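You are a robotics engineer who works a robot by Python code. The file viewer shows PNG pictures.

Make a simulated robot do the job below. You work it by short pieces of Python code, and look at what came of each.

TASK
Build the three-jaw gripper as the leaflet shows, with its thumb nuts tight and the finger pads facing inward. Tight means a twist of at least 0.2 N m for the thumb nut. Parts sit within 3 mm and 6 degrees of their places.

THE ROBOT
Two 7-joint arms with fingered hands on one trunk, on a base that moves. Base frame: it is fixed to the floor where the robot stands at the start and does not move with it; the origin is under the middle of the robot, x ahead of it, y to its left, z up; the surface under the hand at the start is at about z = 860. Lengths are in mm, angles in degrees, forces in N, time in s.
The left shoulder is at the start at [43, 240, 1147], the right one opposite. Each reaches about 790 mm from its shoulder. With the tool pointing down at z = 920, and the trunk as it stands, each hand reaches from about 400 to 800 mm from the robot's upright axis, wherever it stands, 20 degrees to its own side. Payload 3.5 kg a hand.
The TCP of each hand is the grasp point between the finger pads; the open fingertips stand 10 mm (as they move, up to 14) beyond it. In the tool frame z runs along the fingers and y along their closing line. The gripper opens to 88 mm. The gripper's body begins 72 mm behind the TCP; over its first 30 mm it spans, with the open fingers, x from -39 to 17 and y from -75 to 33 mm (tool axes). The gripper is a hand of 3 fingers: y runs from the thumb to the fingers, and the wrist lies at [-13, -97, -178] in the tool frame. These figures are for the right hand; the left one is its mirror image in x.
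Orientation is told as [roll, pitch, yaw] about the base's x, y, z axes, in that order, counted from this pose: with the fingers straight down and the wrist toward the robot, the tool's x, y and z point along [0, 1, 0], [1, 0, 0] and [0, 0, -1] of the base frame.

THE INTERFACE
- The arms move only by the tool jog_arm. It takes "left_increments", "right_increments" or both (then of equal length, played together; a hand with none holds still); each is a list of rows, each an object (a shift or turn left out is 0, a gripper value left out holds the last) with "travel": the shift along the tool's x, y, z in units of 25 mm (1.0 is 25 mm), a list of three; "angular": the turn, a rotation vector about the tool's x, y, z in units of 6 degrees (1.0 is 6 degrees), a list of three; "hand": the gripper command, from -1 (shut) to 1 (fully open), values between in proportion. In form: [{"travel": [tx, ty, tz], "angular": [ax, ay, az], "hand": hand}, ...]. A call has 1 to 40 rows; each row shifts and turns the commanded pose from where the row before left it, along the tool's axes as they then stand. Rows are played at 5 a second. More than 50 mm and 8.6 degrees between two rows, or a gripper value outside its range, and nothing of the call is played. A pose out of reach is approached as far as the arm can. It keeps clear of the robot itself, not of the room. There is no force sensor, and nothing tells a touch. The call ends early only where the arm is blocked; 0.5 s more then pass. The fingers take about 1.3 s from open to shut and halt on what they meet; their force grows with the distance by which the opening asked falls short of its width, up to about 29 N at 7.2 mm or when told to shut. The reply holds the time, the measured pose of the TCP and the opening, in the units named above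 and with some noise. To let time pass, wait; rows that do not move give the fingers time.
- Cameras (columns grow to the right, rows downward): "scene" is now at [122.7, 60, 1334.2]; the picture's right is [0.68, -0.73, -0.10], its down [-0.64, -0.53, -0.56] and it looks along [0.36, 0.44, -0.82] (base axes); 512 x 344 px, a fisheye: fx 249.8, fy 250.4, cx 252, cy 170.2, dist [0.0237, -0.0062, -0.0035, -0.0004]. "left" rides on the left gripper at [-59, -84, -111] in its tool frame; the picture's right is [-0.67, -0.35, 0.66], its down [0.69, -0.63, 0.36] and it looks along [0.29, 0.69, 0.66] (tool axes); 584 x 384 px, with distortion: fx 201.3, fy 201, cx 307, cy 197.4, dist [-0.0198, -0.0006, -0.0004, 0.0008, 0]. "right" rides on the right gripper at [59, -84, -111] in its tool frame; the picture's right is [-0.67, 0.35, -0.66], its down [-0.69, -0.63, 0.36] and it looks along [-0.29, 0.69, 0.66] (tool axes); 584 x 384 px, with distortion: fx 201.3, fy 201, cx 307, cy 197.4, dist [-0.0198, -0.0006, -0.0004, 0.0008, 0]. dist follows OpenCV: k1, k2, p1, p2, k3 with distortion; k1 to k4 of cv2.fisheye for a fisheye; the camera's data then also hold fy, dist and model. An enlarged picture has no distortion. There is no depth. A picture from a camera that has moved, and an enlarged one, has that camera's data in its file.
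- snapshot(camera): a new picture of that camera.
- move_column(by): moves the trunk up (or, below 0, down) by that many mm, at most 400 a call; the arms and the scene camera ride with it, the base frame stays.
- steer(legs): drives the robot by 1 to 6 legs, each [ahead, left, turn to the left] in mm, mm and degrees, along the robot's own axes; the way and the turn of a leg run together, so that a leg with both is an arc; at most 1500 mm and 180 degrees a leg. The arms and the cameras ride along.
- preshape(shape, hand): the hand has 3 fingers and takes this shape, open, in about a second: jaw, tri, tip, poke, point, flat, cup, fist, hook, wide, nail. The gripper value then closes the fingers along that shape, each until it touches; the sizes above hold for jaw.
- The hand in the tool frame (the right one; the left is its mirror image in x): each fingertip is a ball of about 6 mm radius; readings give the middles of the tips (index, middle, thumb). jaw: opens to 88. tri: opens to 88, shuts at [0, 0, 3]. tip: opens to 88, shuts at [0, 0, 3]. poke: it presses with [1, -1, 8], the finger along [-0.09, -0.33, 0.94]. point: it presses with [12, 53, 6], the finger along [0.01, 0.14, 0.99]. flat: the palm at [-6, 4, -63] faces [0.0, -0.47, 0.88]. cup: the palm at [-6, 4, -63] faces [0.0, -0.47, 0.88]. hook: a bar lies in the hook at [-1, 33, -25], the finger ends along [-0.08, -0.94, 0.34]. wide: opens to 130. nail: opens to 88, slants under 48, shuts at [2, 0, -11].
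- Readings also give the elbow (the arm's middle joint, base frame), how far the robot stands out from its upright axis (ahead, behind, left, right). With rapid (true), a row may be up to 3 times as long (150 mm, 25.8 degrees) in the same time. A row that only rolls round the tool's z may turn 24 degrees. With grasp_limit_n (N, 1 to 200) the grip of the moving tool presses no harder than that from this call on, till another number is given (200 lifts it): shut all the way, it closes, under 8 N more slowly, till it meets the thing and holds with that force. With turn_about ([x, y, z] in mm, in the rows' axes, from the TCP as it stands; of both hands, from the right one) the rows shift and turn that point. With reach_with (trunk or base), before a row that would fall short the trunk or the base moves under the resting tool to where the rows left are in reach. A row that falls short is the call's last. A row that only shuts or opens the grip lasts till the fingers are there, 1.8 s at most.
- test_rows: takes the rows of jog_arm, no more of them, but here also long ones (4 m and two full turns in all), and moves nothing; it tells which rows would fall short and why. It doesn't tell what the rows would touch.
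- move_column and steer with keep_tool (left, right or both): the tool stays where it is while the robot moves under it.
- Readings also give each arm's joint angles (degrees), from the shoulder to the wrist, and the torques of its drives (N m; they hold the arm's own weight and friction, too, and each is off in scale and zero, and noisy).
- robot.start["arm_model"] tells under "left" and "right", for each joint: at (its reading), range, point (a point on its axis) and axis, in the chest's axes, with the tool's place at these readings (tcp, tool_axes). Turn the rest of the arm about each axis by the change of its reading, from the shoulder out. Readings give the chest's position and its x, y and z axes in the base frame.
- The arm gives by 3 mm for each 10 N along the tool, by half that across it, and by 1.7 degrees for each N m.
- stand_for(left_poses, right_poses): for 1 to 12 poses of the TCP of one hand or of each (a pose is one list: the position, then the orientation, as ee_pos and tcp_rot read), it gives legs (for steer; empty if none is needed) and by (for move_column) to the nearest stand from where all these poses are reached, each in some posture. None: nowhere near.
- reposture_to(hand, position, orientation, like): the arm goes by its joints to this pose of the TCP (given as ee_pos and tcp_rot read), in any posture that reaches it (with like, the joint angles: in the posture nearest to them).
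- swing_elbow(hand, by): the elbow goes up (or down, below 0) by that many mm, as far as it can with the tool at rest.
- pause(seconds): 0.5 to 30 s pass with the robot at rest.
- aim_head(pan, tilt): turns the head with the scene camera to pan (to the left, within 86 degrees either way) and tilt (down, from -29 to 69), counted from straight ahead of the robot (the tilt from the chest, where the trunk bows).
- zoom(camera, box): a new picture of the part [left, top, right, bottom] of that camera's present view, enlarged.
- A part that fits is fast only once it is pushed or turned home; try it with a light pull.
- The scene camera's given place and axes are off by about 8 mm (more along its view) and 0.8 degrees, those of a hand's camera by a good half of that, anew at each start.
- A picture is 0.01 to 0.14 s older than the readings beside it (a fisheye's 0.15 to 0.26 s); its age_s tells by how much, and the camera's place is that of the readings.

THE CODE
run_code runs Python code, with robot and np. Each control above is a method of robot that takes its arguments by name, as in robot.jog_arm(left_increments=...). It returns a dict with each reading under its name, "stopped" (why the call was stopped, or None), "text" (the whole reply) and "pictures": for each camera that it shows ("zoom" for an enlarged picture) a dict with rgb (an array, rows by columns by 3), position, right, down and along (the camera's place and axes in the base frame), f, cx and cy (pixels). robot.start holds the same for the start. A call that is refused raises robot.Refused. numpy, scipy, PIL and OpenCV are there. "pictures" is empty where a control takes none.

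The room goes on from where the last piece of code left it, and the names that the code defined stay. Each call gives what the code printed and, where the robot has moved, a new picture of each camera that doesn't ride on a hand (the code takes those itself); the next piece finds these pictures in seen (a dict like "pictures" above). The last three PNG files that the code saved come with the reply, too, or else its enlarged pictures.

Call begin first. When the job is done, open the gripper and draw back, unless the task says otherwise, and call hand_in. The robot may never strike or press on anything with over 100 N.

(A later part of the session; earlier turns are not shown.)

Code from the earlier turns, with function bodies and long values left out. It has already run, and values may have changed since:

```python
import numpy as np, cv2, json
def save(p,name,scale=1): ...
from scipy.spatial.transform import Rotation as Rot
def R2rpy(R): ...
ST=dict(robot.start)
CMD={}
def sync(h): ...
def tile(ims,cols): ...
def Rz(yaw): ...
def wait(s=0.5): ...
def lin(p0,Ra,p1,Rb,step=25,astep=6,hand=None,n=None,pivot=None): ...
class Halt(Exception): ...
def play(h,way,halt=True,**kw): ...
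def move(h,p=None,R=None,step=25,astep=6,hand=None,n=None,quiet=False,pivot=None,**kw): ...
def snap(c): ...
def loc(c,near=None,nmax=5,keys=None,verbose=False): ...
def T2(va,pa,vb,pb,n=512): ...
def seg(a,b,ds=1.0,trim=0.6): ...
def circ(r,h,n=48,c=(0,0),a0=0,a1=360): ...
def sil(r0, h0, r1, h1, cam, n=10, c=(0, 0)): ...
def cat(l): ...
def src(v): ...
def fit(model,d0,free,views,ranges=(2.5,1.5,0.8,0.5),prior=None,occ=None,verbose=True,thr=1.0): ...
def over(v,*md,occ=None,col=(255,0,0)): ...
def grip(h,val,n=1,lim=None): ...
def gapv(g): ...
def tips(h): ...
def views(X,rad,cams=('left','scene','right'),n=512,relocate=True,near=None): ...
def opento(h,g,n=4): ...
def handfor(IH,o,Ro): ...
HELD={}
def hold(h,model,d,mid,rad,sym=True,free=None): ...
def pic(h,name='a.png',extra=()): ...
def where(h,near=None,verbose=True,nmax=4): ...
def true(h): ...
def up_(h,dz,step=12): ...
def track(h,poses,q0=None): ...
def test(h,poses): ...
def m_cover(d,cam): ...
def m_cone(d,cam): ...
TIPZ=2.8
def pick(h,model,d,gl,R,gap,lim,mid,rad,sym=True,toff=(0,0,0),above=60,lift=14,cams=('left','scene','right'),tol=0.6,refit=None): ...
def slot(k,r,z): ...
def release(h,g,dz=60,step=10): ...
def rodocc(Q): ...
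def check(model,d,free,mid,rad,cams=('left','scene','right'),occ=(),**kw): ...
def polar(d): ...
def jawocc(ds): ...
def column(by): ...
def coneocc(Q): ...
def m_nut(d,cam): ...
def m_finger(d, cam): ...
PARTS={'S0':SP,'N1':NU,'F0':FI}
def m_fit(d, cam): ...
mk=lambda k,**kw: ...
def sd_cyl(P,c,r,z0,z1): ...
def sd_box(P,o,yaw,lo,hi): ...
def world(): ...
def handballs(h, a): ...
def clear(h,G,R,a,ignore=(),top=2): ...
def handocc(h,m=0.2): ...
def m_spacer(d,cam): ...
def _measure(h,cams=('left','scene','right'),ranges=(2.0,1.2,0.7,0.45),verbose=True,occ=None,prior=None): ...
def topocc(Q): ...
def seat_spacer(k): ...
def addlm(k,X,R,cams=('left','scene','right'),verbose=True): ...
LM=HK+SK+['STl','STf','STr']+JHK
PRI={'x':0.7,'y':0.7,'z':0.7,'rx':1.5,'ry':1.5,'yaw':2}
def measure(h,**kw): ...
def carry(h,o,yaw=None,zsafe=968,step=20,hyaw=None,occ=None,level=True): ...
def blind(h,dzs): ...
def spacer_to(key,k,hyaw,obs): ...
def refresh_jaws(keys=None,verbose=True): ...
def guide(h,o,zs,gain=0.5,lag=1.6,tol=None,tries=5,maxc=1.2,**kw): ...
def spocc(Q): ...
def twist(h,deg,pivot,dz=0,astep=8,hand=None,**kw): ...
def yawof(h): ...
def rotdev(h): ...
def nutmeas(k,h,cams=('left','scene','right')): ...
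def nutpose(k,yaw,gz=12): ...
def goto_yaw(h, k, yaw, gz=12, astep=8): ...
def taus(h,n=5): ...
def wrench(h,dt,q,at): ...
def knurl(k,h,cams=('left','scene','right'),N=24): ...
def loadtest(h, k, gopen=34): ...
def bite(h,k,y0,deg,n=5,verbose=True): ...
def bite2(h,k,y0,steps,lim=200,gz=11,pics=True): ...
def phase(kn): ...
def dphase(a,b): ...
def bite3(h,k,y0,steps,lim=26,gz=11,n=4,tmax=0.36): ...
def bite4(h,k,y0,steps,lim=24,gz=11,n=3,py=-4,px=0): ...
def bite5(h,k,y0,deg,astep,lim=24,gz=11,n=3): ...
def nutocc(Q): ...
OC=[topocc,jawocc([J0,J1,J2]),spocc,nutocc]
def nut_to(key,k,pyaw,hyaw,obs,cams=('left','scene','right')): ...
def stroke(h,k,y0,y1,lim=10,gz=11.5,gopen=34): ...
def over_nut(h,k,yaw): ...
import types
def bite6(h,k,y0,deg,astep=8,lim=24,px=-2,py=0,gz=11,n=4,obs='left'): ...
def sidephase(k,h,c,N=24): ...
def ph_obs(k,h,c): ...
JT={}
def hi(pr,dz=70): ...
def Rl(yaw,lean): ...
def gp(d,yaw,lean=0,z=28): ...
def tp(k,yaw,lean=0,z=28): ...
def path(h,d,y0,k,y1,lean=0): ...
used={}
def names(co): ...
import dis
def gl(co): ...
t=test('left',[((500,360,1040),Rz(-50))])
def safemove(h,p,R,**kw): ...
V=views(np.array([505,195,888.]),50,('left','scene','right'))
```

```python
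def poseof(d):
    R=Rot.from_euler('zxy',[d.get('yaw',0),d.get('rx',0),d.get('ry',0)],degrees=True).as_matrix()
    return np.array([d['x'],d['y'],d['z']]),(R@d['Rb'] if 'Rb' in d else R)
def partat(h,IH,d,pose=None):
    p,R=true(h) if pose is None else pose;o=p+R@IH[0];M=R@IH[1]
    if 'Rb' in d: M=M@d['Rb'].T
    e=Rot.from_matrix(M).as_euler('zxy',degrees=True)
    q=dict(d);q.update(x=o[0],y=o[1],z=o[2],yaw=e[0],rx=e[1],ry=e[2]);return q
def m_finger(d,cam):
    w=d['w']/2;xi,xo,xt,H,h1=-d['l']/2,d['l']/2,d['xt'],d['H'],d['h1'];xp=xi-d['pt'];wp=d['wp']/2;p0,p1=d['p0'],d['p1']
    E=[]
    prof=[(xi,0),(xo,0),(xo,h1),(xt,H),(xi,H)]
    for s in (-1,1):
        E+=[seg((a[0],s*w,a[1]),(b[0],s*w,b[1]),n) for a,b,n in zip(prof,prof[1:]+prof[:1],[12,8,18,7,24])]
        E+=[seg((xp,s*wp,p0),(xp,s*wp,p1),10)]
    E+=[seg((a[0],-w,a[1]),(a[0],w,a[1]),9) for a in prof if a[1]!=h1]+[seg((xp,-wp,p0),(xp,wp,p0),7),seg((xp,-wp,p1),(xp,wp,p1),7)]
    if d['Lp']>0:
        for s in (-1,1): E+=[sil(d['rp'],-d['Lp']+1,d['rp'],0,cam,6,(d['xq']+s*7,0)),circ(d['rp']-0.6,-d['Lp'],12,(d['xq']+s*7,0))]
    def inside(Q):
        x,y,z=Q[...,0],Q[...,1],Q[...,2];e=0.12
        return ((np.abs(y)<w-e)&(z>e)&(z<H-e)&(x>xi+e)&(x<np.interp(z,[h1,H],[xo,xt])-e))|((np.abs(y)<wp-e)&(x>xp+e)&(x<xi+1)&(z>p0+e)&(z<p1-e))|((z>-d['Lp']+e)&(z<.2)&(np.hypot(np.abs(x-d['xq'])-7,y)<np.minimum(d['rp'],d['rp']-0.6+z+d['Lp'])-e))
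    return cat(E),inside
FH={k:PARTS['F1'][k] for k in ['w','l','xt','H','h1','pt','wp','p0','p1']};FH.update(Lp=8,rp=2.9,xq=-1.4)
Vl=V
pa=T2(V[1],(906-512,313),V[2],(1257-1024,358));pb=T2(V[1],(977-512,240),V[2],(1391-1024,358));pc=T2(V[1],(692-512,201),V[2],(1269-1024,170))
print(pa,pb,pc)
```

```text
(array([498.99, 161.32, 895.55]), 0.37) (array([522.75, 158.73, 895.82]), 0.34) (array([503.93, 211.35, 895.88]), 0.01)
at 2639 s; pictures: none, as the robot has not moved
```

```python
RB=np.array([[1,0,0],[0,0,1],[0,-1,0.]])
print(RB[:,0],RB[:,1],RB[:,2],np.linalg.det(RB))
dl=dict(FH,x=510.9,y=160.0,z=887.0,yaw=-5.8,rx=0,ry=0,Rb=RB)
dl=fit(m_finger,dl,['x','y','z','yaw','rx','ry'],Vl)
dl=fit(m_finger,dl,['x','y','z','yaw','rx','ry','xq','Lp','rp'],Vl,ranges=(1.5,.8,.5))
dl2=fit(m_finger,dl,['x','y','z','yaw','rx','ry','xq','Lp','rp','w','l','H','h1','xt','wp','pt','p0','p1'],Vl,ranges=(1.2,.8,.5))
V2=views(poseof(dl)[0]+[0,-3,0],20,('left','scene','right'))
dl3=fit(m_finger,dl2,['x','y','z','xq','Lp','rp','l','w'],V2,ranges=(1.0,.6,.4))
save(tile([over(v,(m_finger,dl2)) for v in Vl]+[over(v,(m_finger,dl3)) for v in V2],3),'a.png')
```

```text
[1. 0. 0.] [ 0.  0. -1.] [0. 1. 0.] 1.0
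{'x': 510.56, 'y': 159.44, 'z': 887.09, 'yaw': -6.18, 'rx': -0.21, 'ry': 0.79} inliers [(139, 169), (148, 186), (145, 165)]
{'x': 510.65, 'y': 159.32, 'z': 887.0, 'yaw': -5.92, 'rx': 0.19, 'ry': 0.54, 'xq': -1.5, 'Lp': 7.62, 'rp': 3.08} inliers [(143, 169), (164, 186), (142, 164)]
{'x': 510.69, 'y': 159.82, 'z': 886.99, 'yaw': -6.11, 'rx': -0.13, 'ry': 0.05, 'xq': -1.45, 'Lp': 8.11, 'rp': 3.08, 'w': 17.65, 'l': 24.51, 'H': 51.36, 'h1': 18.29, 'xt': 1.36, 'wp': 17.62, 'pt': 3.29, 'p0': 23.88, 'p1': 51.48} inliers [(164, 168), (172, 185), (147, 163)]
{'x': 510.77, 'y': 159.85, 'z': 887.01, 'xq': -1.5, 'Lp': 8.1, 'rp': 3.11, 'l': 24.57, 'w': 17.81} inliers [(68, 80), (178, 185), (113, 124)]
at 2639 s; pictures: a.png
```

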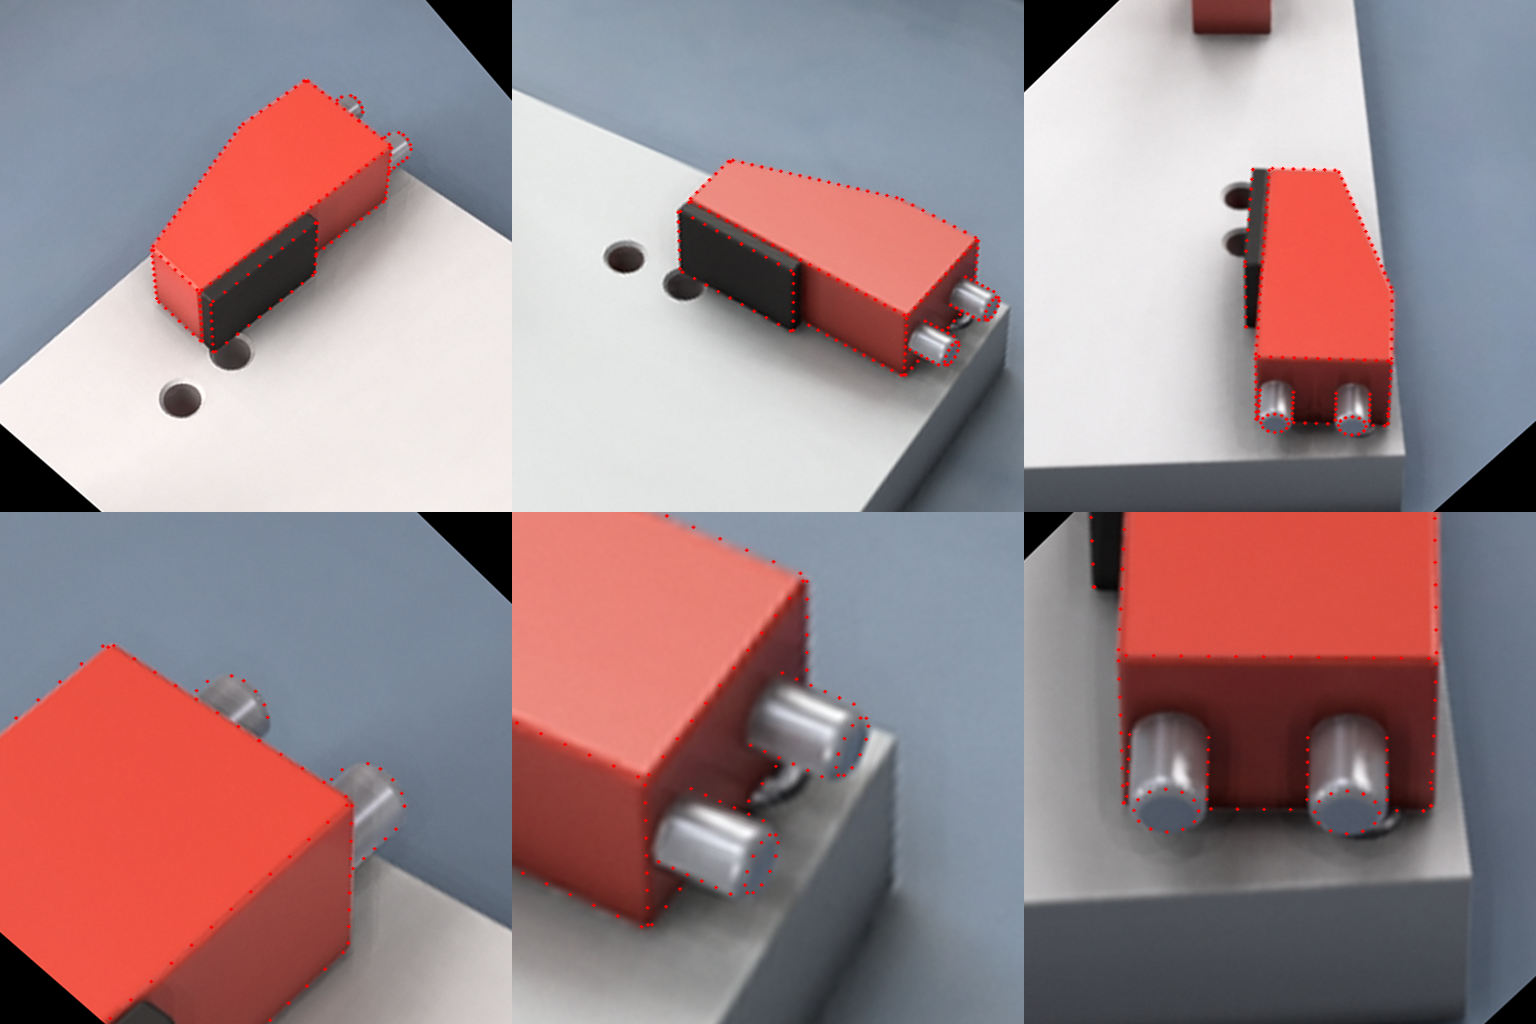

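```python
FH.update(w=17.7,l=24.55,H=51.6,h1=18.4,xt=1.4,wp=17.6,pt=3.3,p0=24.0,p1=51.5,Lp=8.0,rp=3.05,xq=-1.5)
if 'Tbr' in LM: LM.remove('Tbr')
FL=dict(dl2,**FH)
for k in ('F1','F2'):
    d,ims=check(m_finger,dict(PARTS[k],**dict(FH,Lp=0)),['x','y','z','yaw'],[0,0,26],36);PARTS[k]=d
def probe(h,d,gl,R,lim,gap=30):
    o,Ro=poseof(d);G=o+Ro@np.array(gl,float);pg=G-R@[0,0,TIPZ]
    move(h,pg,R,step=8,quiet=True)
    for i in range(2):
        p,_=where(h,G,False);move(h,CMD[h][0]-0.8*(p-pg),step=4,quiet=True)
    grip(h,-1,lim=lim);wait();wait();loc(h,G,nmax=4);T=(tips(h)-o)@Ro
    print(gl,'lim',lim,'gap',ST[h+'_finger_gap'],'tips in part',np.round(T,1).tolist())
    V=views(G,30,('left','scene','right'));opento(h,gap,n=2);wait();return [v['rgb'] for v in V]
d=PARTS['F1'];R=Rl(d['yaw']+90,0);grip('left',gapv(30))
safemove('left',poseof(d)[0]+[0,2,110],R,quiet=True);move('left',poseof(d)[0]+[0,2,60],quiet=True)
I=[]
for gl_,lim in [([-2.5,0,28],14),([0,0,12],14)]: I+=probe('left',d,gl_,R,lim)
save(tile(I,3),'a.png')
```

```text
{'x': 500.11, 'y': 290.64, 'z': 878.18, 'yaw': -93.77} inliers [(119, 154), (121, 146), (139, 149)]
{'x': 501.44, 'y': 366.12, 'z': 877.89, 'yaw': -91.5} inliers [(118, 148), (135, 146), (85, 114)]
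[-2.5, 0, 28] lim 14 gap 12.6 tips in part [[6.4, 12.3, 26.4], [-10.1, 14.4, 27.0], [-1.5, -12.4, 27.7]]
[0, 0, 12] lim 14 gap 12.0 tips in part [[7.2, 10.8, 11.6], [-6.1, 11.4, 12.3], [0.4, -14.8, 12.9]]
at 2663 s; pictures: scene, a.png
```

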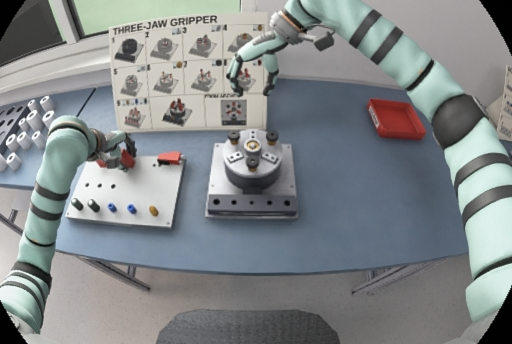

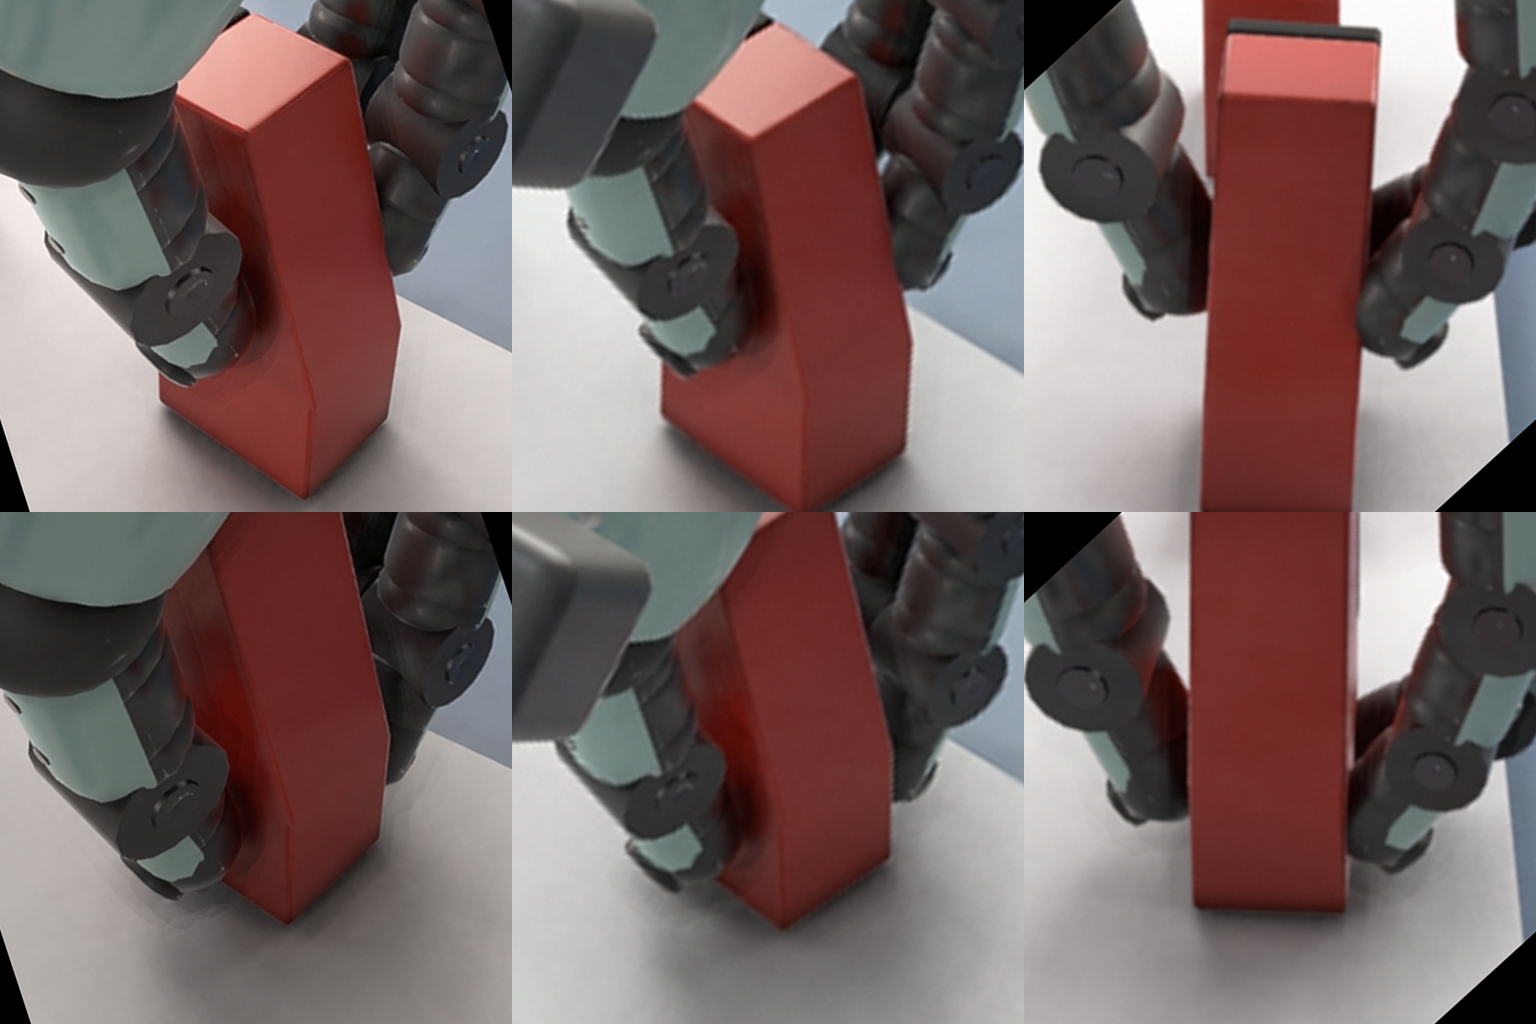

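```python
def creep(h,d,gl,R,lim,gap=30,T=8,lift=3):
    o,Ro=poseof(d);G=o+Ro@np.array(gl,float);pg=G-R@[0,0,TIPZ]
    move(h,pg,R,step=8,quiet=True)
    for i in range(2):
        p,_=where(h,G,False);move(h,CMD[h][0]-0.8*(p-pg),step=4,quiet=True)
    grip(h,-1,lim=lim);wait();loc(h,G,nmax=4);hold(h,m_finger,dict(d,rx=0,ry=0),[0,0,22],36,False);up_(h,lift,step=3)
    for i in range(T):
        wait(1.5);dd=measure(h,verbose=False);o2,R2=poseof(dd)
        print('t',i*2,'gap',ST[h+'_finger_gap'],'tips',ST[h+'_fingertips'],'inpart',np.round((tips(h)-o2)@R2,1)[:,[0,2]].tolist(),'z %.1f tilt %.1f %.1f yaw %.1f'%(dd['z'],dd['rx'],dd['ry'],dd['yaw']))
    I=[over(v,(m_finger,dd),occ=HELD[h]['oc']) for v in HELD[h]['V']]
    up_(h,-lift,step=3);opento(h,gap,n=2);wait();return I
d=PARTS['F1']
I=creep('left',d,[-2.5,0,28],Rl(d['yaw']+92,0),14)
save(tile(I,3),'a.png')
```

```text
t 0 gap 13.2 tips [[-8.0, 12.6, 3.8], [6.6, 13.2, 2.7], [-0.5, -12.7, 2.0]] inpart [[4.8, 27.8], [-9.8, 29.0], [-1.6, 28.8]] z 881.0 tilt -0.1 1.6 yaw -94.4
t 2 gap 12.8 tips [[-8.0, 12.6, 3.8], [6.6, 13.2, 2.7], [-0.5, -12.7, 2.0]] inpart [[4.8, 27.9], [-9.8, 29.0], [-1.0, 28.7]] z 881.1 tilt -0.0 1.9 yaw -95.5
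t 4 gap 12.8 tips [[-8.0, 12.6, 3.8], [6.6, 13.2, 2.7], [-0.5, -12.7, 2.0]] inpart [[4.7, 27.8], [-9.9, 28.9], [-1.0, 28.7]] z 881.1 tilt 0.2 1.8 yaw -95.9
t 6 gap 12.9 tips [[-8.0, 12.6, 3.8], [6.6, 13.2, 2.7], [-0.5, -12.7, 2.0]] inpart [[4.7, 27.9], [-9.9, 28.8], [-1.3, 28.7]] z 881.1 tilt 0.5 1.7 yaw -95.2
t 8 gap 12.9 tips [[-8.0, 12.6, 3.8], [6.6, 13.2, 2.7], [-0.5, -12.7, 2.0]] inpart [[4.7, 27.8], [-9.9, 28.8], [-1.4, 28.7]] z 881.1 tilt 0.5 1.8 yaw -95.1
t 10 gap 13.0 tips [[-8.0, 12.6, 3.8], [7.0, 11.8, 2.5], [-0.7, -13.2, 2.2]] inpart [[4.7, 27.9], [-10.3, 29.0], [-1.8, 28.8]] z 880.9 tilt 0.6 1.1 yaw -93.6
t 12 gap 13.1 tips [[-8.0, 12.6, 3.8], [7.0, 11.8, 2.5], [-0.7, -13.2, 2.2]] inpart [[4.7, 27.9], [-10.3, 28.9], [-1.6, 28.7]] z 881.0 tilt 0.7 1.2 yaw -94.2
t 14 gap 13.1 tips [[-8.2, 11.5, 2.6], [8.1, 13.6, 3.3], [1.3, -11.8, 2.1]] inpart [[4.9, 28.6], [-11.6, 28.0], [-2.4, 28.7]] z 881.2 tilt -0.6 0.8 yaw -97.1
at 2687 s; pictures: scene, a.png
```

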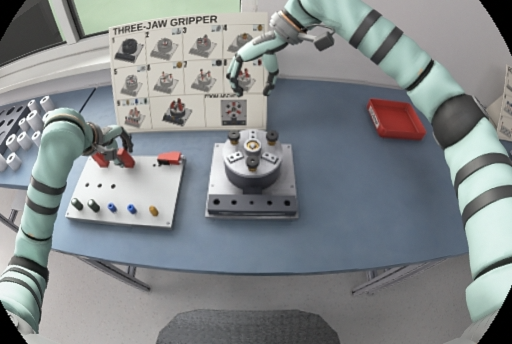

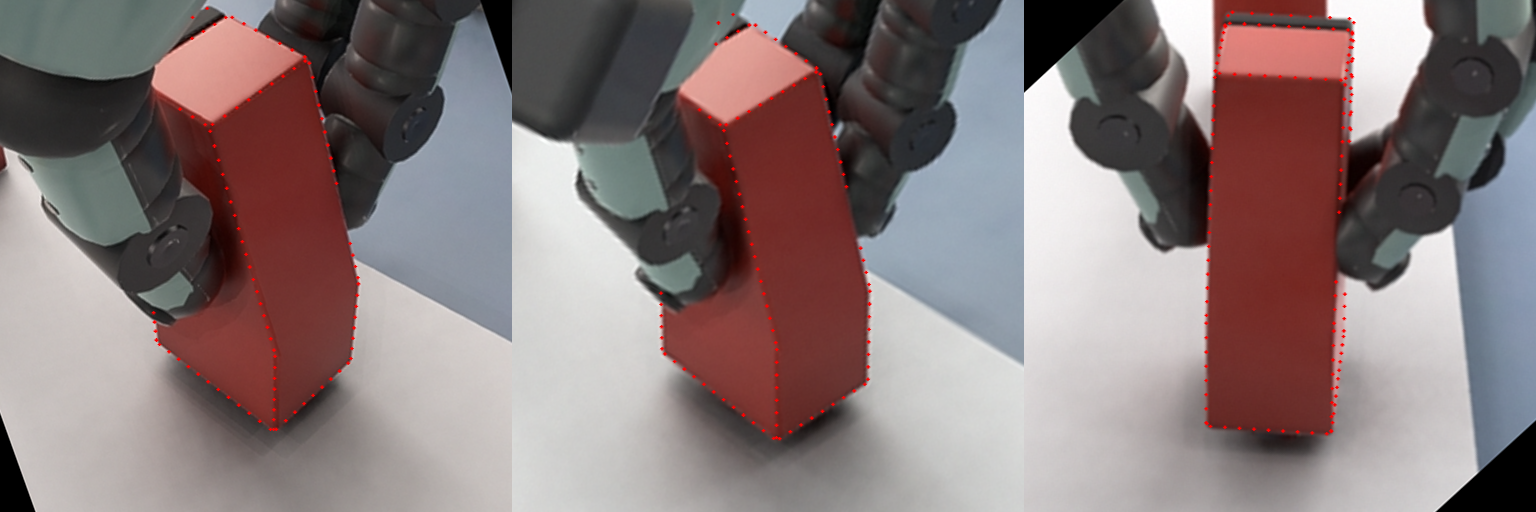

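```python
d,ims=check(m_finger,PARTS['F1'],['x','y','z','yaw'],[0,0,26],36);PARTS['F1']=d
# left hand at yaw ~0: tool x = +y_W = part -x; wrist toward part +x means positive lean
R=Rl(-1.5,28);print(R[:,2],clear('left',poseof(d)[0]+poseof(d)[1]@[-1,0,20],R,21,ignore=('F1',)))
safemove('left',CMD['left'][0]+[0,0,10],R,quiet=True,astep=5)
I=creep('left',d,[-1,0,20],R,9,T=8,lift=5)
save(tile(I,3),'a.png')
```

```text
{'x': 499.78, 'y': 290.1, 'z': 878.34, 'yaw': -95.17} inliers [(77, 109), (72, 107), (133, 149)]
[ 0.01  0.47 -0.88] [('tray', 10.3), ('F2', 51.2)]
t 0 gap 14.5 tips [[-7.0, 12.4, 2.6], [7.1, 12.5, 3.1], [-0.4, -12.3, 2.0]] inpart [[3.6, 16.3], [-9.3, 22.1], [-1.1, 19.5]] z 882.7 tilt 1.4 0.6 yaw -93.8
t 2 gap 14.5 tips [[-7.0, 12.4, 2.6], [7.1, 12.5, 3.1], [-0.4, -12.3, 2.0]] inpart [[3.6, 16.1], [-9.3, 21.9], [-1.1, 19.3]] z 882.9 tilt 1.2 0.6 yaw -93.7
t 4 gap 14.5 tips [[-7.0, 12.4, 2.6], [7.1, 12.5, 3.1], [-0.4, -12.3, 2.0]] inpart [[3.7, 16.3], [-9.2, 22.0], [-1.1, 19.5]] z 882.7 tilt 1.8 0.5 yaw -93.4
t 6 gap 13.6 tips [[-6.8, 12.2, 3.4], [8.4, 13.0, 4.0], [-0.4, -12.3, 2.0]] inpart [[3.5, 15.7], [-10.3, 22.1], [-0.9, 19.4]] z 882.7 tilt 0.6 0.9 yaw -93.0
t 8 gap 13.4 tips [[-6.8, 12.2, 3.4], [8.4, 13.0, 4.0], [0.5, -14.2, 1.9]] inpart [[3.0, 15.3], [-10.7, 21.8], [-1.4, 19.4]] z 883.2 tilt 0.0 1.2 yaw -94.3
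t 10 gap 13.4 tips [[-6.8, 12.2, 3.4], [8.4, 13.0, 4.0], [0.5, -14.2, 1.9]] inpart [[3.1, 15.3], [-10.6, 22.0], [-1.3, 19.3]] z 883.2 tilt -0.5 1.5 yaw -94.3
t 12 gap 12.9 tips [[-6.8, 12.2, 3.4], [8.1, 11.7, 3.9], [0.2, -14.1, 2.0]] inpart [[2.9, 15.2], [-10.5, 21.7], [-1.8, 19.5]] z 883.1 tilt -0.2 0.4 yaw -93.3
t 14 gap 12.9 tips [[-6.8, 12.2, 3.4], [8.1, 11.7, 3.9], [0.2, -14.1, 2.0]] inpart [[2.9, 15.1], [-10.5, 21.7], [-1.9, 19.4]] z 883.1 tilt -0.4 0.4 yaw -93.2
at 2714 s; pictures: scene, a.png
```

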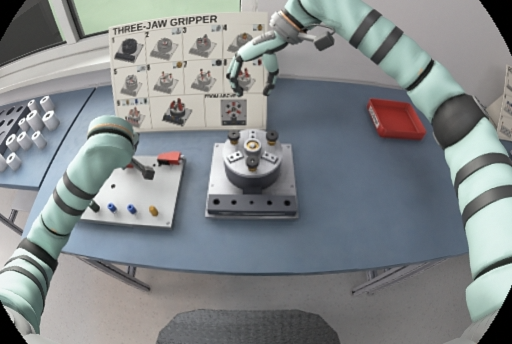

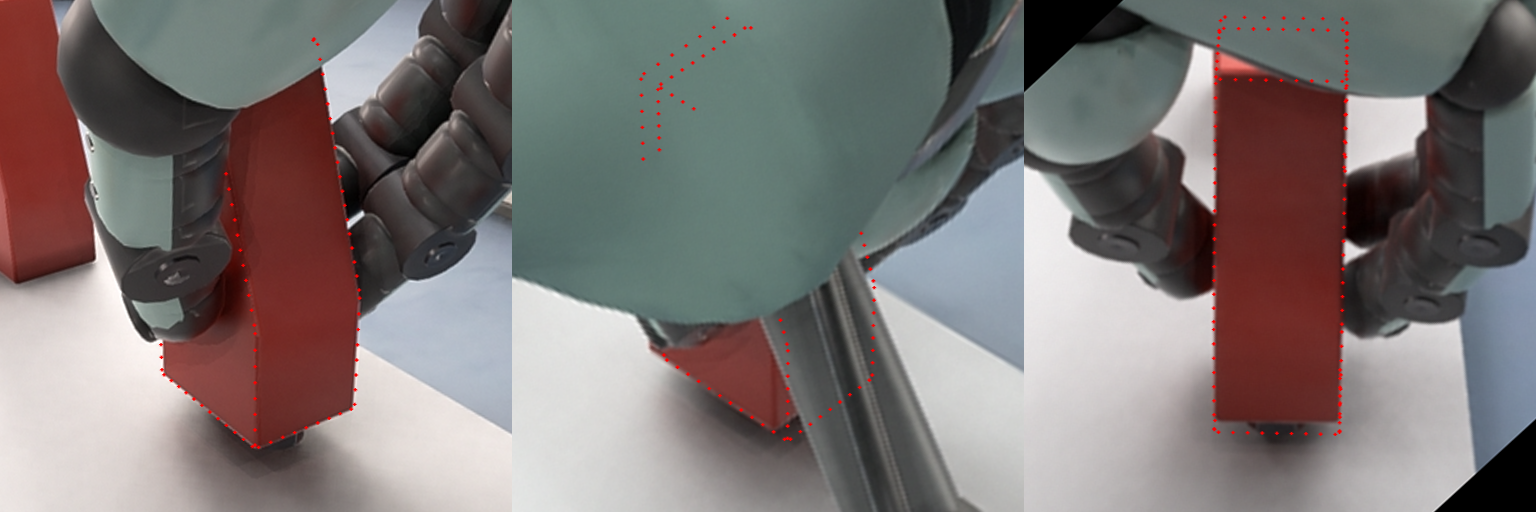

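```python
move('left',CMD['left'][0]-CMD['left'][1][:,2]*45,step=10,quiet=True);up_('left',40)
safemove('left',(490,290,1010),Rz(-45),quiet=True)
FL,ims=check(m_finger,FL,['x','y','z','yaw','rx','ry'],[0,0,22],38)
def Rph(L): s,c=np.sin(np.radians(L)),np.cos(np.radians(L));return np.array([[0,s,c],[1,0,0],[0,c,-s]]).T
def ftarget(k):
    Rk=Rot.from_euler('z',JT[k][1],degrees=True).as_matrix();return JT[k][0]-Rk@[FH['xq'],0,0],Rk
def hp(o,Ro,gl,Rp): R=Ro@Rp;return o+Ro@np.array(gl,float)-R@[0,0,TIPZ],R
o,Ro=poseof(FL);ot,Rt=ftarget(2)
for L in (30,35):
    gl_=[0,-0.3,13.5];a=hp(o,Ro,gl_,Rph(L));b=hp(ot,Rt,gl_,Rph(L))
    print(L,R2rpy(a[1]),R2rpy(b[1]))
    Rm=Rot.from_matrix([a[1],b[1]]).mean().as_matrix()
    print(test('left',[hi(a,80),a,hi(a,120),((a[0]+b[0])/2+[0,0,100],Rm),hi(b,50),b]).split('\n')[0])
    print('pick',clear('left',o+Ro@gl_,a[1],23,top=3),'place',clear('left',ot+Rt@gl_,b[1],18.5,top=4),'open',clear('left',ot+Rt@gl_+[0,0,3],b[1],22,top=4))
    for nm,pt in (('cam',[-59,-84,-111]),('wrist',[13,-97,-178]),('body',[-17,-75,-72]),('body',[-17,33,-72])): print('  ',nm,a[0]+a[1]@pt,b[0]+b[1]@pt)
    print(track('left',[hi(a,80),a,hi(a,120),((a[0]+b[0])/2+[0,0,100],Rm),hi(b,50),b]))
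save(tile(ims,3),'a.png')
```

```text
{'x': 510.56, 'y': 159.74, 'z': 887.11, 'yaw': -6.14, 'rx': -0.13, 'ry': -0.33} inliers [(159, 171), (170, 185), (146, 164)]
30 [-30.1   -0.34  -6.14] [  60.      0.   -121.15]
every row is in reach
pick [('tray', 2.6), ('F1', 52.9), ('leaflet', 74.3)] place [('boss', -2.1), ('N2', 1.3), ('jaw2', 2.8), ('cover', 6.6)] open [('boss', -2.1), ('N2', 4.5), ('jaw2', 7.3), ('cover', 9.6)]
   cam [ 428.36  188.21 1014.93] [409.45  94.01 955.42]
   wrist [ 425.56  284.95 1036.71] [ 397.33  116.53 1051.28]
   body [439.43 203.9  960.18] [451.68  57.98 972.3 ]
   body [546.81 192.35 960.82] [395.81 -34.45 972.3 ]
[([35, 26, 4, 116, 86, -115, 71], np.float64(0.0)), ([26, 20, 3, 111, 74, -102, 55], np.float64(0.0)), ([40, 34, 1, 116, 92, -114, 79], np.float64(0.0)), ([39, 24, -10, 125, 77, -93, 13], np.float64(0.0)), ([42, 17, -23, 118, 81, -83, -59], np.float64(0.0)), ([35, 15, -24, 115, 78, -78, -69], np.float64(0.0))]
35 [-35.1   -0.34  -6.14] [  55.      0.   -121.15]
every row is in reach
pick [('tray', 2.6), ('F1', 44.0), ('leaflet', 74.1)] place [('boss', -2.0), ('jaw2', 3.0), ('N2', 3.4), ('cover', 6.9)] open [('boss', -2.1), ('N2', 6.6), ('jaw2', 7.6), ('cover', 10.0)]
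   cam [ 429.56  199.28 1013.91] [410.3   93.5  966.56]
   wrist [ 426.97  297.55 1027.26] [ 405.4   111.65 1063.97]
   body [440.12 210.16 957.91] [453.61  56.81 978.6 ]
   body [547.5  198.61 958.56] [397.74 -35.62 978.6 ]
[([34, 24, 7, 114, 87, -112, 69], np.float64(0.0)), ([25, 18, 6, 110, 77, -101, 53], np.float64(0.0)), ([38, 32, 4, 115, 93, -111, 77], np.float64(0.0)), ([40, 20, -6, 122, 83, -98, 12], np.float64(0.0)), ([43, 13, -20, 116, 84, -93, -54], np.float64(0.0)), ([36, 11, -21, 114, 80, -88, -63], np.float64(0.0))]
at 2720 s; pictures: scene, a.png
```

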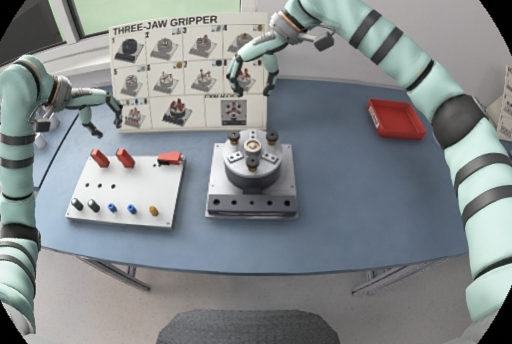

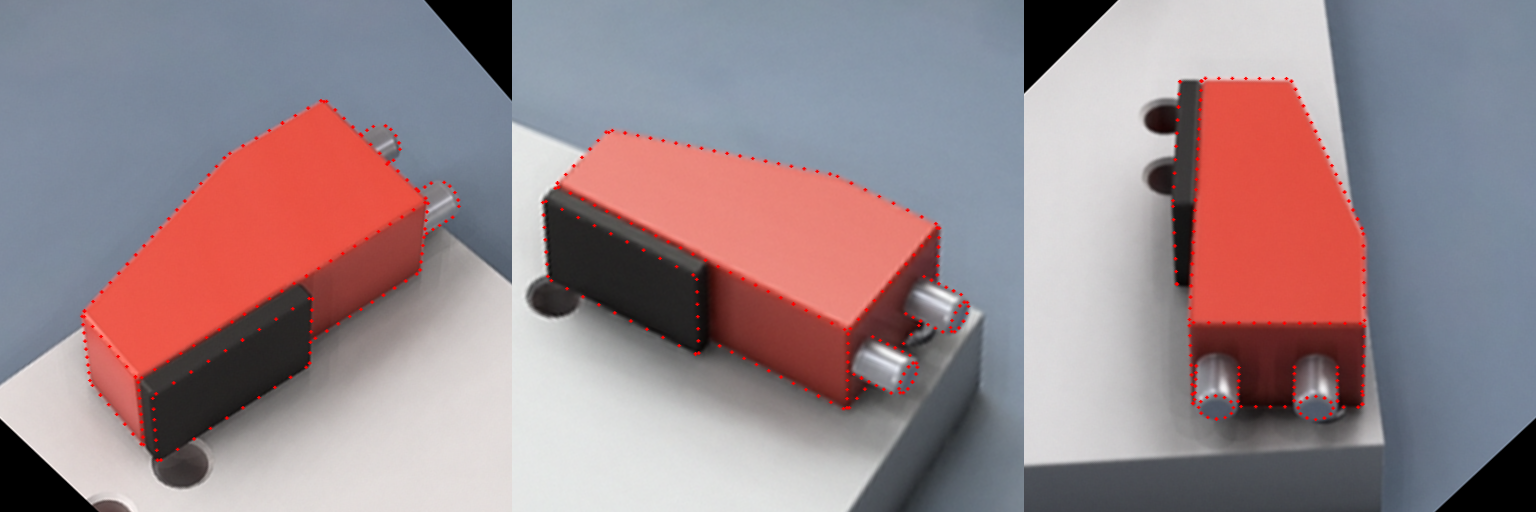

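```python
LG=34;GL=[0,-0.3,13.8]
o,Ro=poseof(FL);a=hp(o,Ro,GL,Rph(LG))
safemove('left',a[0]+[0,0,80],a[1],quiet=True)
pick('left',m_finger,FL,GL,a[1],36,10,[0,0,20],38,sym=False,above=50,lift=0)
dd=measure('left');o2,R2=poseof(dd);print(np.round((tips('left')-o2)@R2,1).tolist());pic('left')
```

```text
grasp err [ 0.39 -0.19 -0.25] tries 1 bias [ 2.87 -2.71  0.34]
gap 20.1 tips [[-6.9, 16.9, 2.5], [7.1, 16.2, 2.6], [-0.6, -16.1, 3.1]]
part [511.59 159.97 887.79] tilt -1.3 -0.6 yaw -6.7 inh [-11.48   0.67   9.62] hand-cmd [ 2.89 -2.62  0.06] [(81, 88), (114, 124), (142, 159)] gap 20.1
[[16.2, -3.5, 7.8], [15.4, 4.1, 19.5], [-16.8, 0.3, 12.6]]
at 2731 s; pictures: scene, a.png
```

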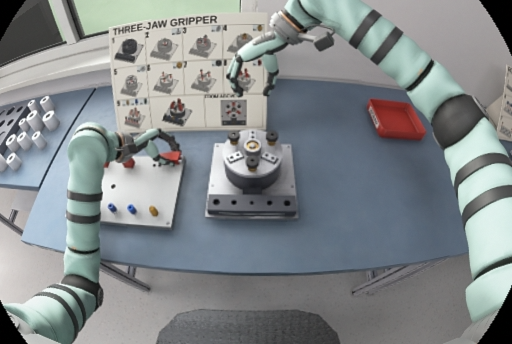

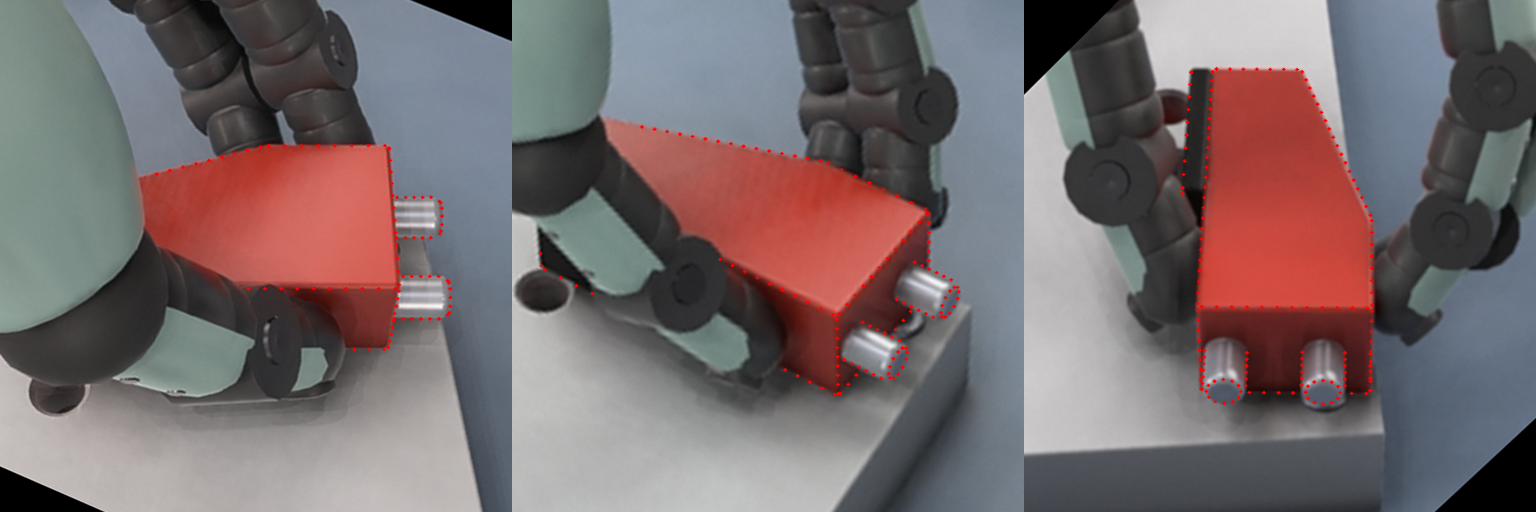

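```python
def gstate(h,**kw):
    dd=measure(h,verbose=False,**kw);o2,R2=poseof(dd);H=HELD[h]
    print('gap',ST[h+'_finger_gap'],'tips in part',np.round((tips(h)-o2)@R2,1).tolist(),'o',o2,'tilt %.1f %.1f yaw %.1f'%(dd['rx'],dd['ry'],dd['yaw']),'inh',H['IH'][0],[round(a/max(b_,1),1) for a,b_ in dd['_inl']]);return dd
up_('left',7,step=2.5);gstate('left')
move('left',CMD['left'][0]+[-20,5,0],step=5,quiet=True)
for i in range(3): wait(1.0);gstate('left')
pic('left')
```

```text
gap 20.1 tips in part [[14.2, -2.6, 7.2], [15.4, 4.0, 19.4], [-16.8, 0.4, 12.3]] o [510.75 160.24 894.81] tilt -3.0 -0.5 yaw -7.0 inh [-11.47   0.6    9.12] [0.8, 0.9, 0.9]
gap 20.1 tips in part [[14.2, -2.9, 7.5], [15.4, 3.7, 19.7], [-16.9, 0.4, 12.5]] o [491.28 165.46 895.1 ] tilt -3.0 0.0 yaw -7.1 inh [-11.62   0.63   9.36] [0.9, 0.9, 0.9]
gap 20.1 tips in part [[14.1, -2.9, 7.4], [15.3, 3.8, 19.6], [-16.9, 0.3, 12.5]] o [491.36 165.48 895.01] tilt -2.9 -0.3 yaw -7.0 inh [-11.56   0.7    9.38] [0.9, 0.9, 0.9]
gap 20.1 tips in part [[14.2, -2.8, 7.4], [15.3, 3.8, 19.7], [-16.9, 0.3, 12.5]] o [491.3  165.47 895.09] tilt -3.0 -0.3 yaw -7.1 inh [-11.61   0.65   9.35] [0.9, 0.9, 0.9]
at 2738 s; pictures: scene, a.png
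```

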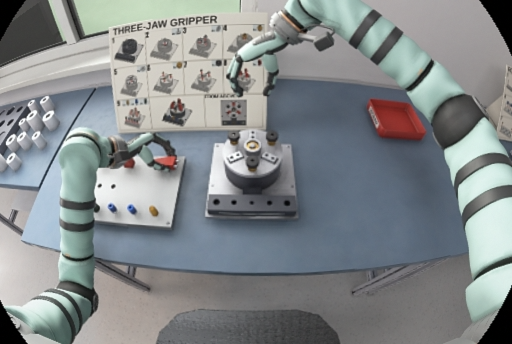

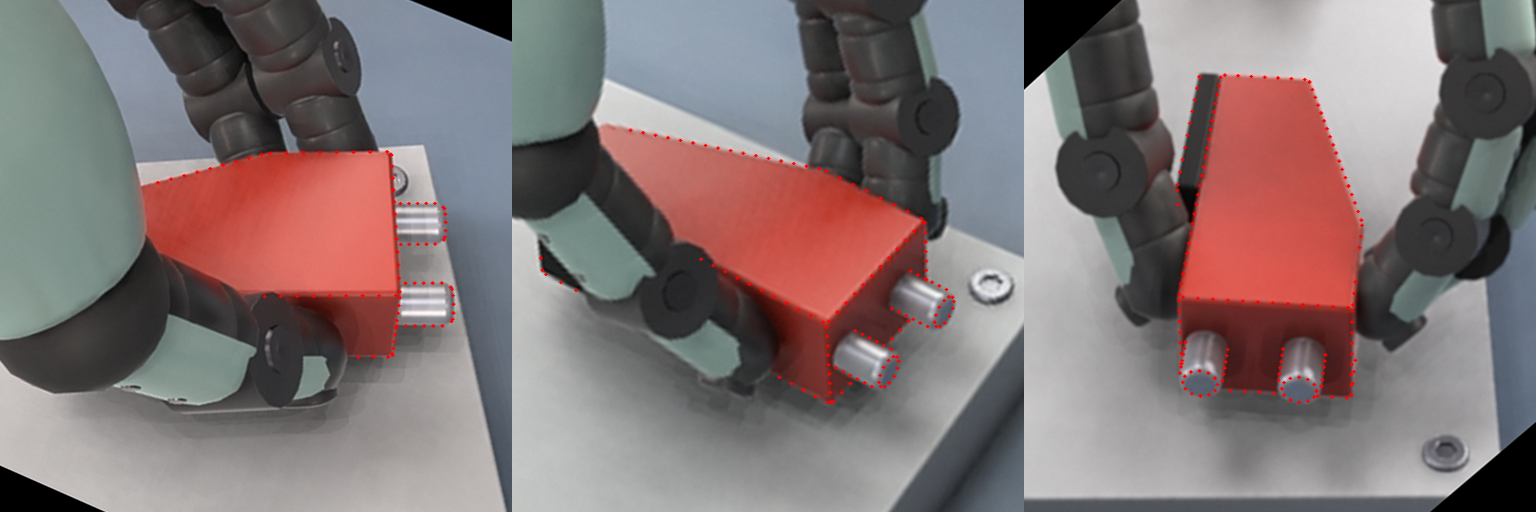

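```python
b=snap('scene')
import cv2
def fishW(b,u,v,z):
    K=np.array([[249.8,0,252],[0,250.4,170.2],[0,0,1]]);D=np.array([0.0237,-0.0062,-0.0035,-0.0004])
    x,y=cv2.fisheye.undistortPoints(np.array([[[u,v]]],float),K,D)[0,0];d_=b['right']*x+b['down']*y+b['along'];return b['position']+d_*(z-b['position'][2])/d_[2]
print([np.round(fishW(b,u,v,870)) for u,v in [(368,100),(377,137),(424,137),(295,143),(298,217)]])
safemove('right',(560,-150,1020),Rz(95),quiet=True);safemove('right',(560,-160,950),Rz(95))
gstate('left')
H=HELD['left']
up_('left',80,step=8);gstate('left')
ot,Rt=ftarget(2)
p,R=handfor(H['IH'],[480,150,975],Rt)
print(test('left',[(p,R)]).split('\n')[0])
```

```text
[array([ 770., -383.,  870.]), array([ 604., -354.,  870.]), array([ 615., -533.,  870.]), array([ 574., -115.,  870.]), array([ 373., -100.,  870.])]
right pos [ 557.3 -162.2  950.3] rot [ 0.1  0.  94.7] gap 33.8 q [69, 48, -44, 75, 134, -99, -30] t 2741.5
gap 20.1 tips in part [[14.0, -3.2, 7.5], [15.2, 3.5, 19.7], [-17.0, 0.1, 12.5]] o [490.51 165.05 895.6 ] tilt -2.7 0.0 yaw -7.0 inh [-11.49   0.78   9.66] [0.8, 0.9, 0.9]
gap 20.1 tips in part [[14.2, -2.7, 7.5], [15.4, 3.9, 19.7], [-16.7, 1.5, 13.4]] o [490.19 164.28 975.3 ] tilt -3.1 0.7 yaw -7.2 inh [-11.82   0.62   9.02] [0.9, 0.9, 0.9]
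every row is in reach
at 2745 s; pictures: scene, 17903_zoom.png, 17905_zoom.png, 17908_zoom.png
```

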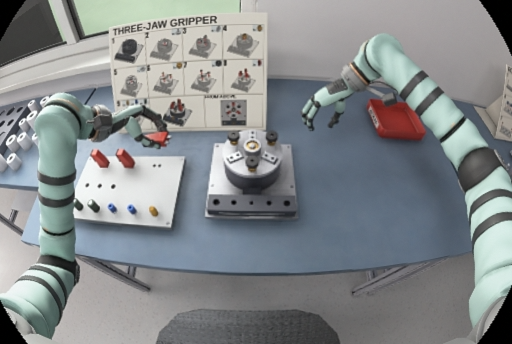

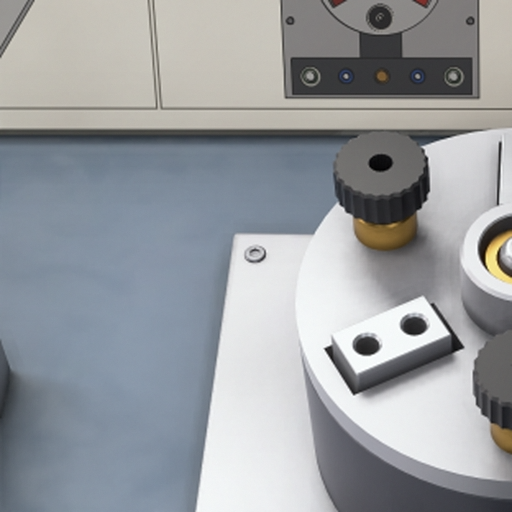

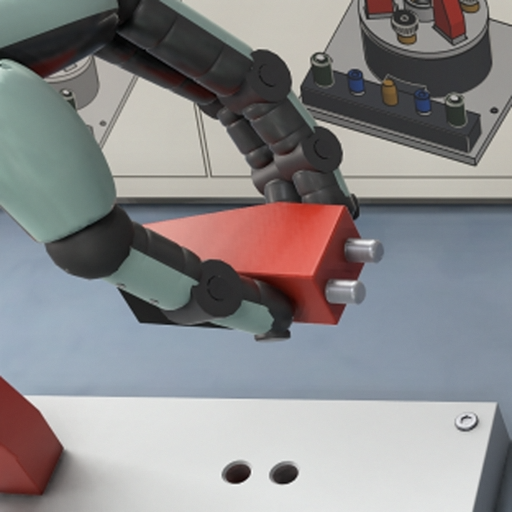

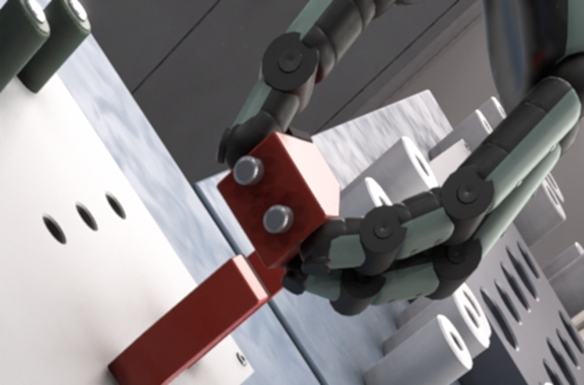

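```python
LM.append('Tbr')
H=HELD['left'];p,R=handfor(H['IH'],[480,150,975],Rt)
way=lin(*CMD['left'],p,R,10,4)
PT=np.array([[-59,-84,-111],[13,-97,-178],[-17,-75,-72],[39,-75,-72],[-17,33,-72],[39,33,-72]])
print(len(way),np.min([[(w[0]+w[1]@q)[2] for q in PT] for w in way],0))
assert np.min([[(w[0]+w[1]@q)[2] for q in PT] for w in way])>970
play('left',way)
H['d']={k:v for k,v in H['d'].items() if k!='Rb'}
gstate('left',ranges=(3,2,1.2,.7,.45),prior={k:3*v for k,v in PRI.items()});pic('left')
```

```text
35 [ 994.2  1088.76 1002.24 1010.08 1012.32 1018.27]
gap 20.0 tips in part [[16.8, -3.2, 7.2], [15.3, 4.1, 19.6], [-16.8, -0.2, 13.1]] o [483.53 146.55 975.81] tilt -0.3 -2.1 yaw -121.7 inh [-11.35   0.41   9.36] [0.7, 0.9, 0.9]
at 2753 s; pictures: scene, a.png
```

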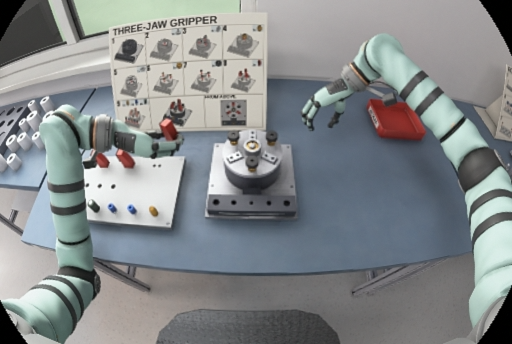

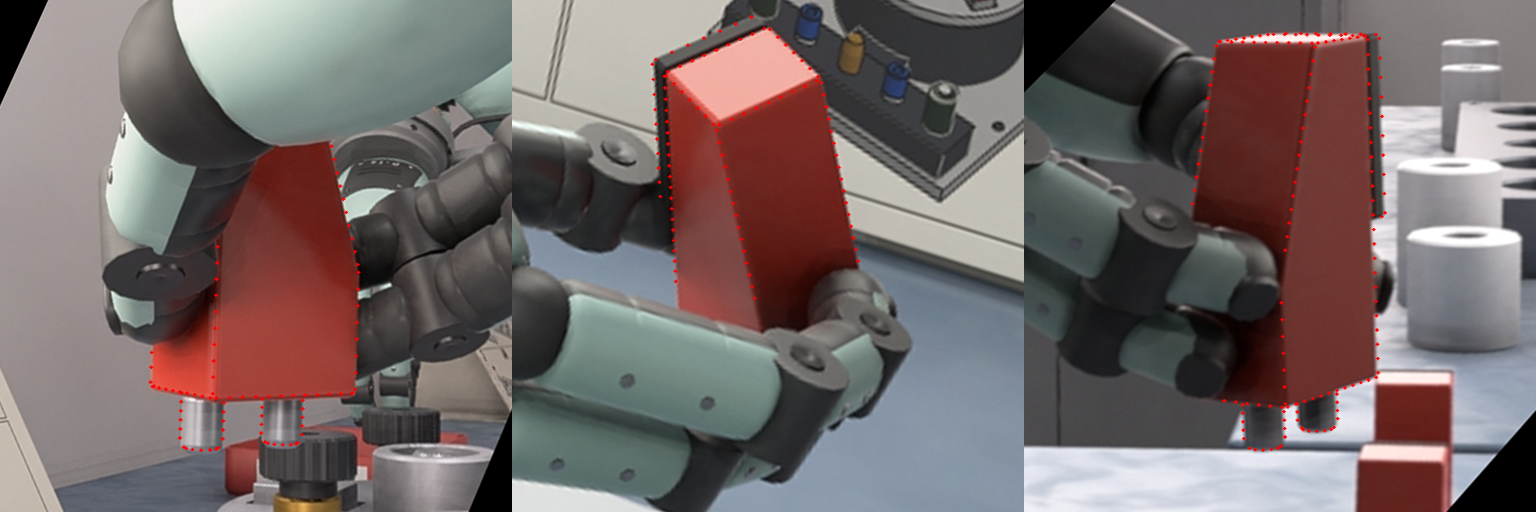

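```python
CM=('scene','right')
for k in ('JH2o','JH2i'): LM.remove(k)
p,R=handfor(H['IH'],[ot[0],ot[1],975],Rt);move('left',p,R,step=12,astep=3,quiet=True)
dd=gstate('left',ranges=(4,3,2,1.2,.7,.45),prior={k:3*v for k,v in PRI.items()},occ=OC,cams=CM)
print(ot,JT[2][1],loc('left',ot,verbose=True))
def fix(h,o,Ro,gain=0.9,rg=0.9,step=4):
    # shift and turn the held part from where it was last measured toward pose (o,Ro)
    H=HELD[h];oc,Rc=poseof(H['d']);Q=Rot.from_rotvec(rg*Rot.from_matrix(Ro@Rc.T).as_rotvec()).as_matrix();p0,Ra=CMD[h]
    c=p0+Ra@H['IH'][0];dlt=(np.array(o)-oc)*[gain,gain,1]
    move(h,c+dlt+Q@(p0-c),Q@Ra,step=step,astep=2,quiet=True,pivot=H['IH'][0])
fix('left',ot+[0,0,24],Rt);dd=gstate('left',occ=OC,cams=CM)
fix('left',ot+[0,0,16],Rt,gain=.7,rg=.7);dd=gstate('left',occ=OC,cams=CM)
V=views(ot+[0,0,10],26)
save(tile([over(v,(m_finger,dd),occ=H['oc']) for v in V],3),'a.png')
```

```text
STOPPED stopped in row 17 (left hand): the arm was blocked; the commanded pose is now the measured one
left pos [472.1 -32.4 991.4] rot [  57.7   -1.  -121.8] gap 20.1 q [39, 12, -18, 116, 85, -90, -61] t 2756.6
Traceback (most recent call last):
  File "code156", line 3, in <module>
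    p,R=handfor(H['IH'],[ot[0],ot[1],975],Rt);move('left',p,R,step=12,astep=3,quiet=True)
                                              ~~~~^^^^^^^^^^^^^^^^^^^^^^^^^^^^^^^^^^^^^^^
  File "code27", line 33, in move
    out=play(h,lin(p0,Ra,p0 if p is None else p,Ra if R is None else R,step,astep,hand,n,pivot),**kw)
  File "code27", line 27, in play
    if halt: raise Halt(out['stopped'])
             ^^^^^^^^^^^^^^^^^^^^^^^^^^
Halt: stopped in row 17 (left hand): the arm was blocked; the commanded pose is now the measured one
at 2757 s; pictures: scene
```

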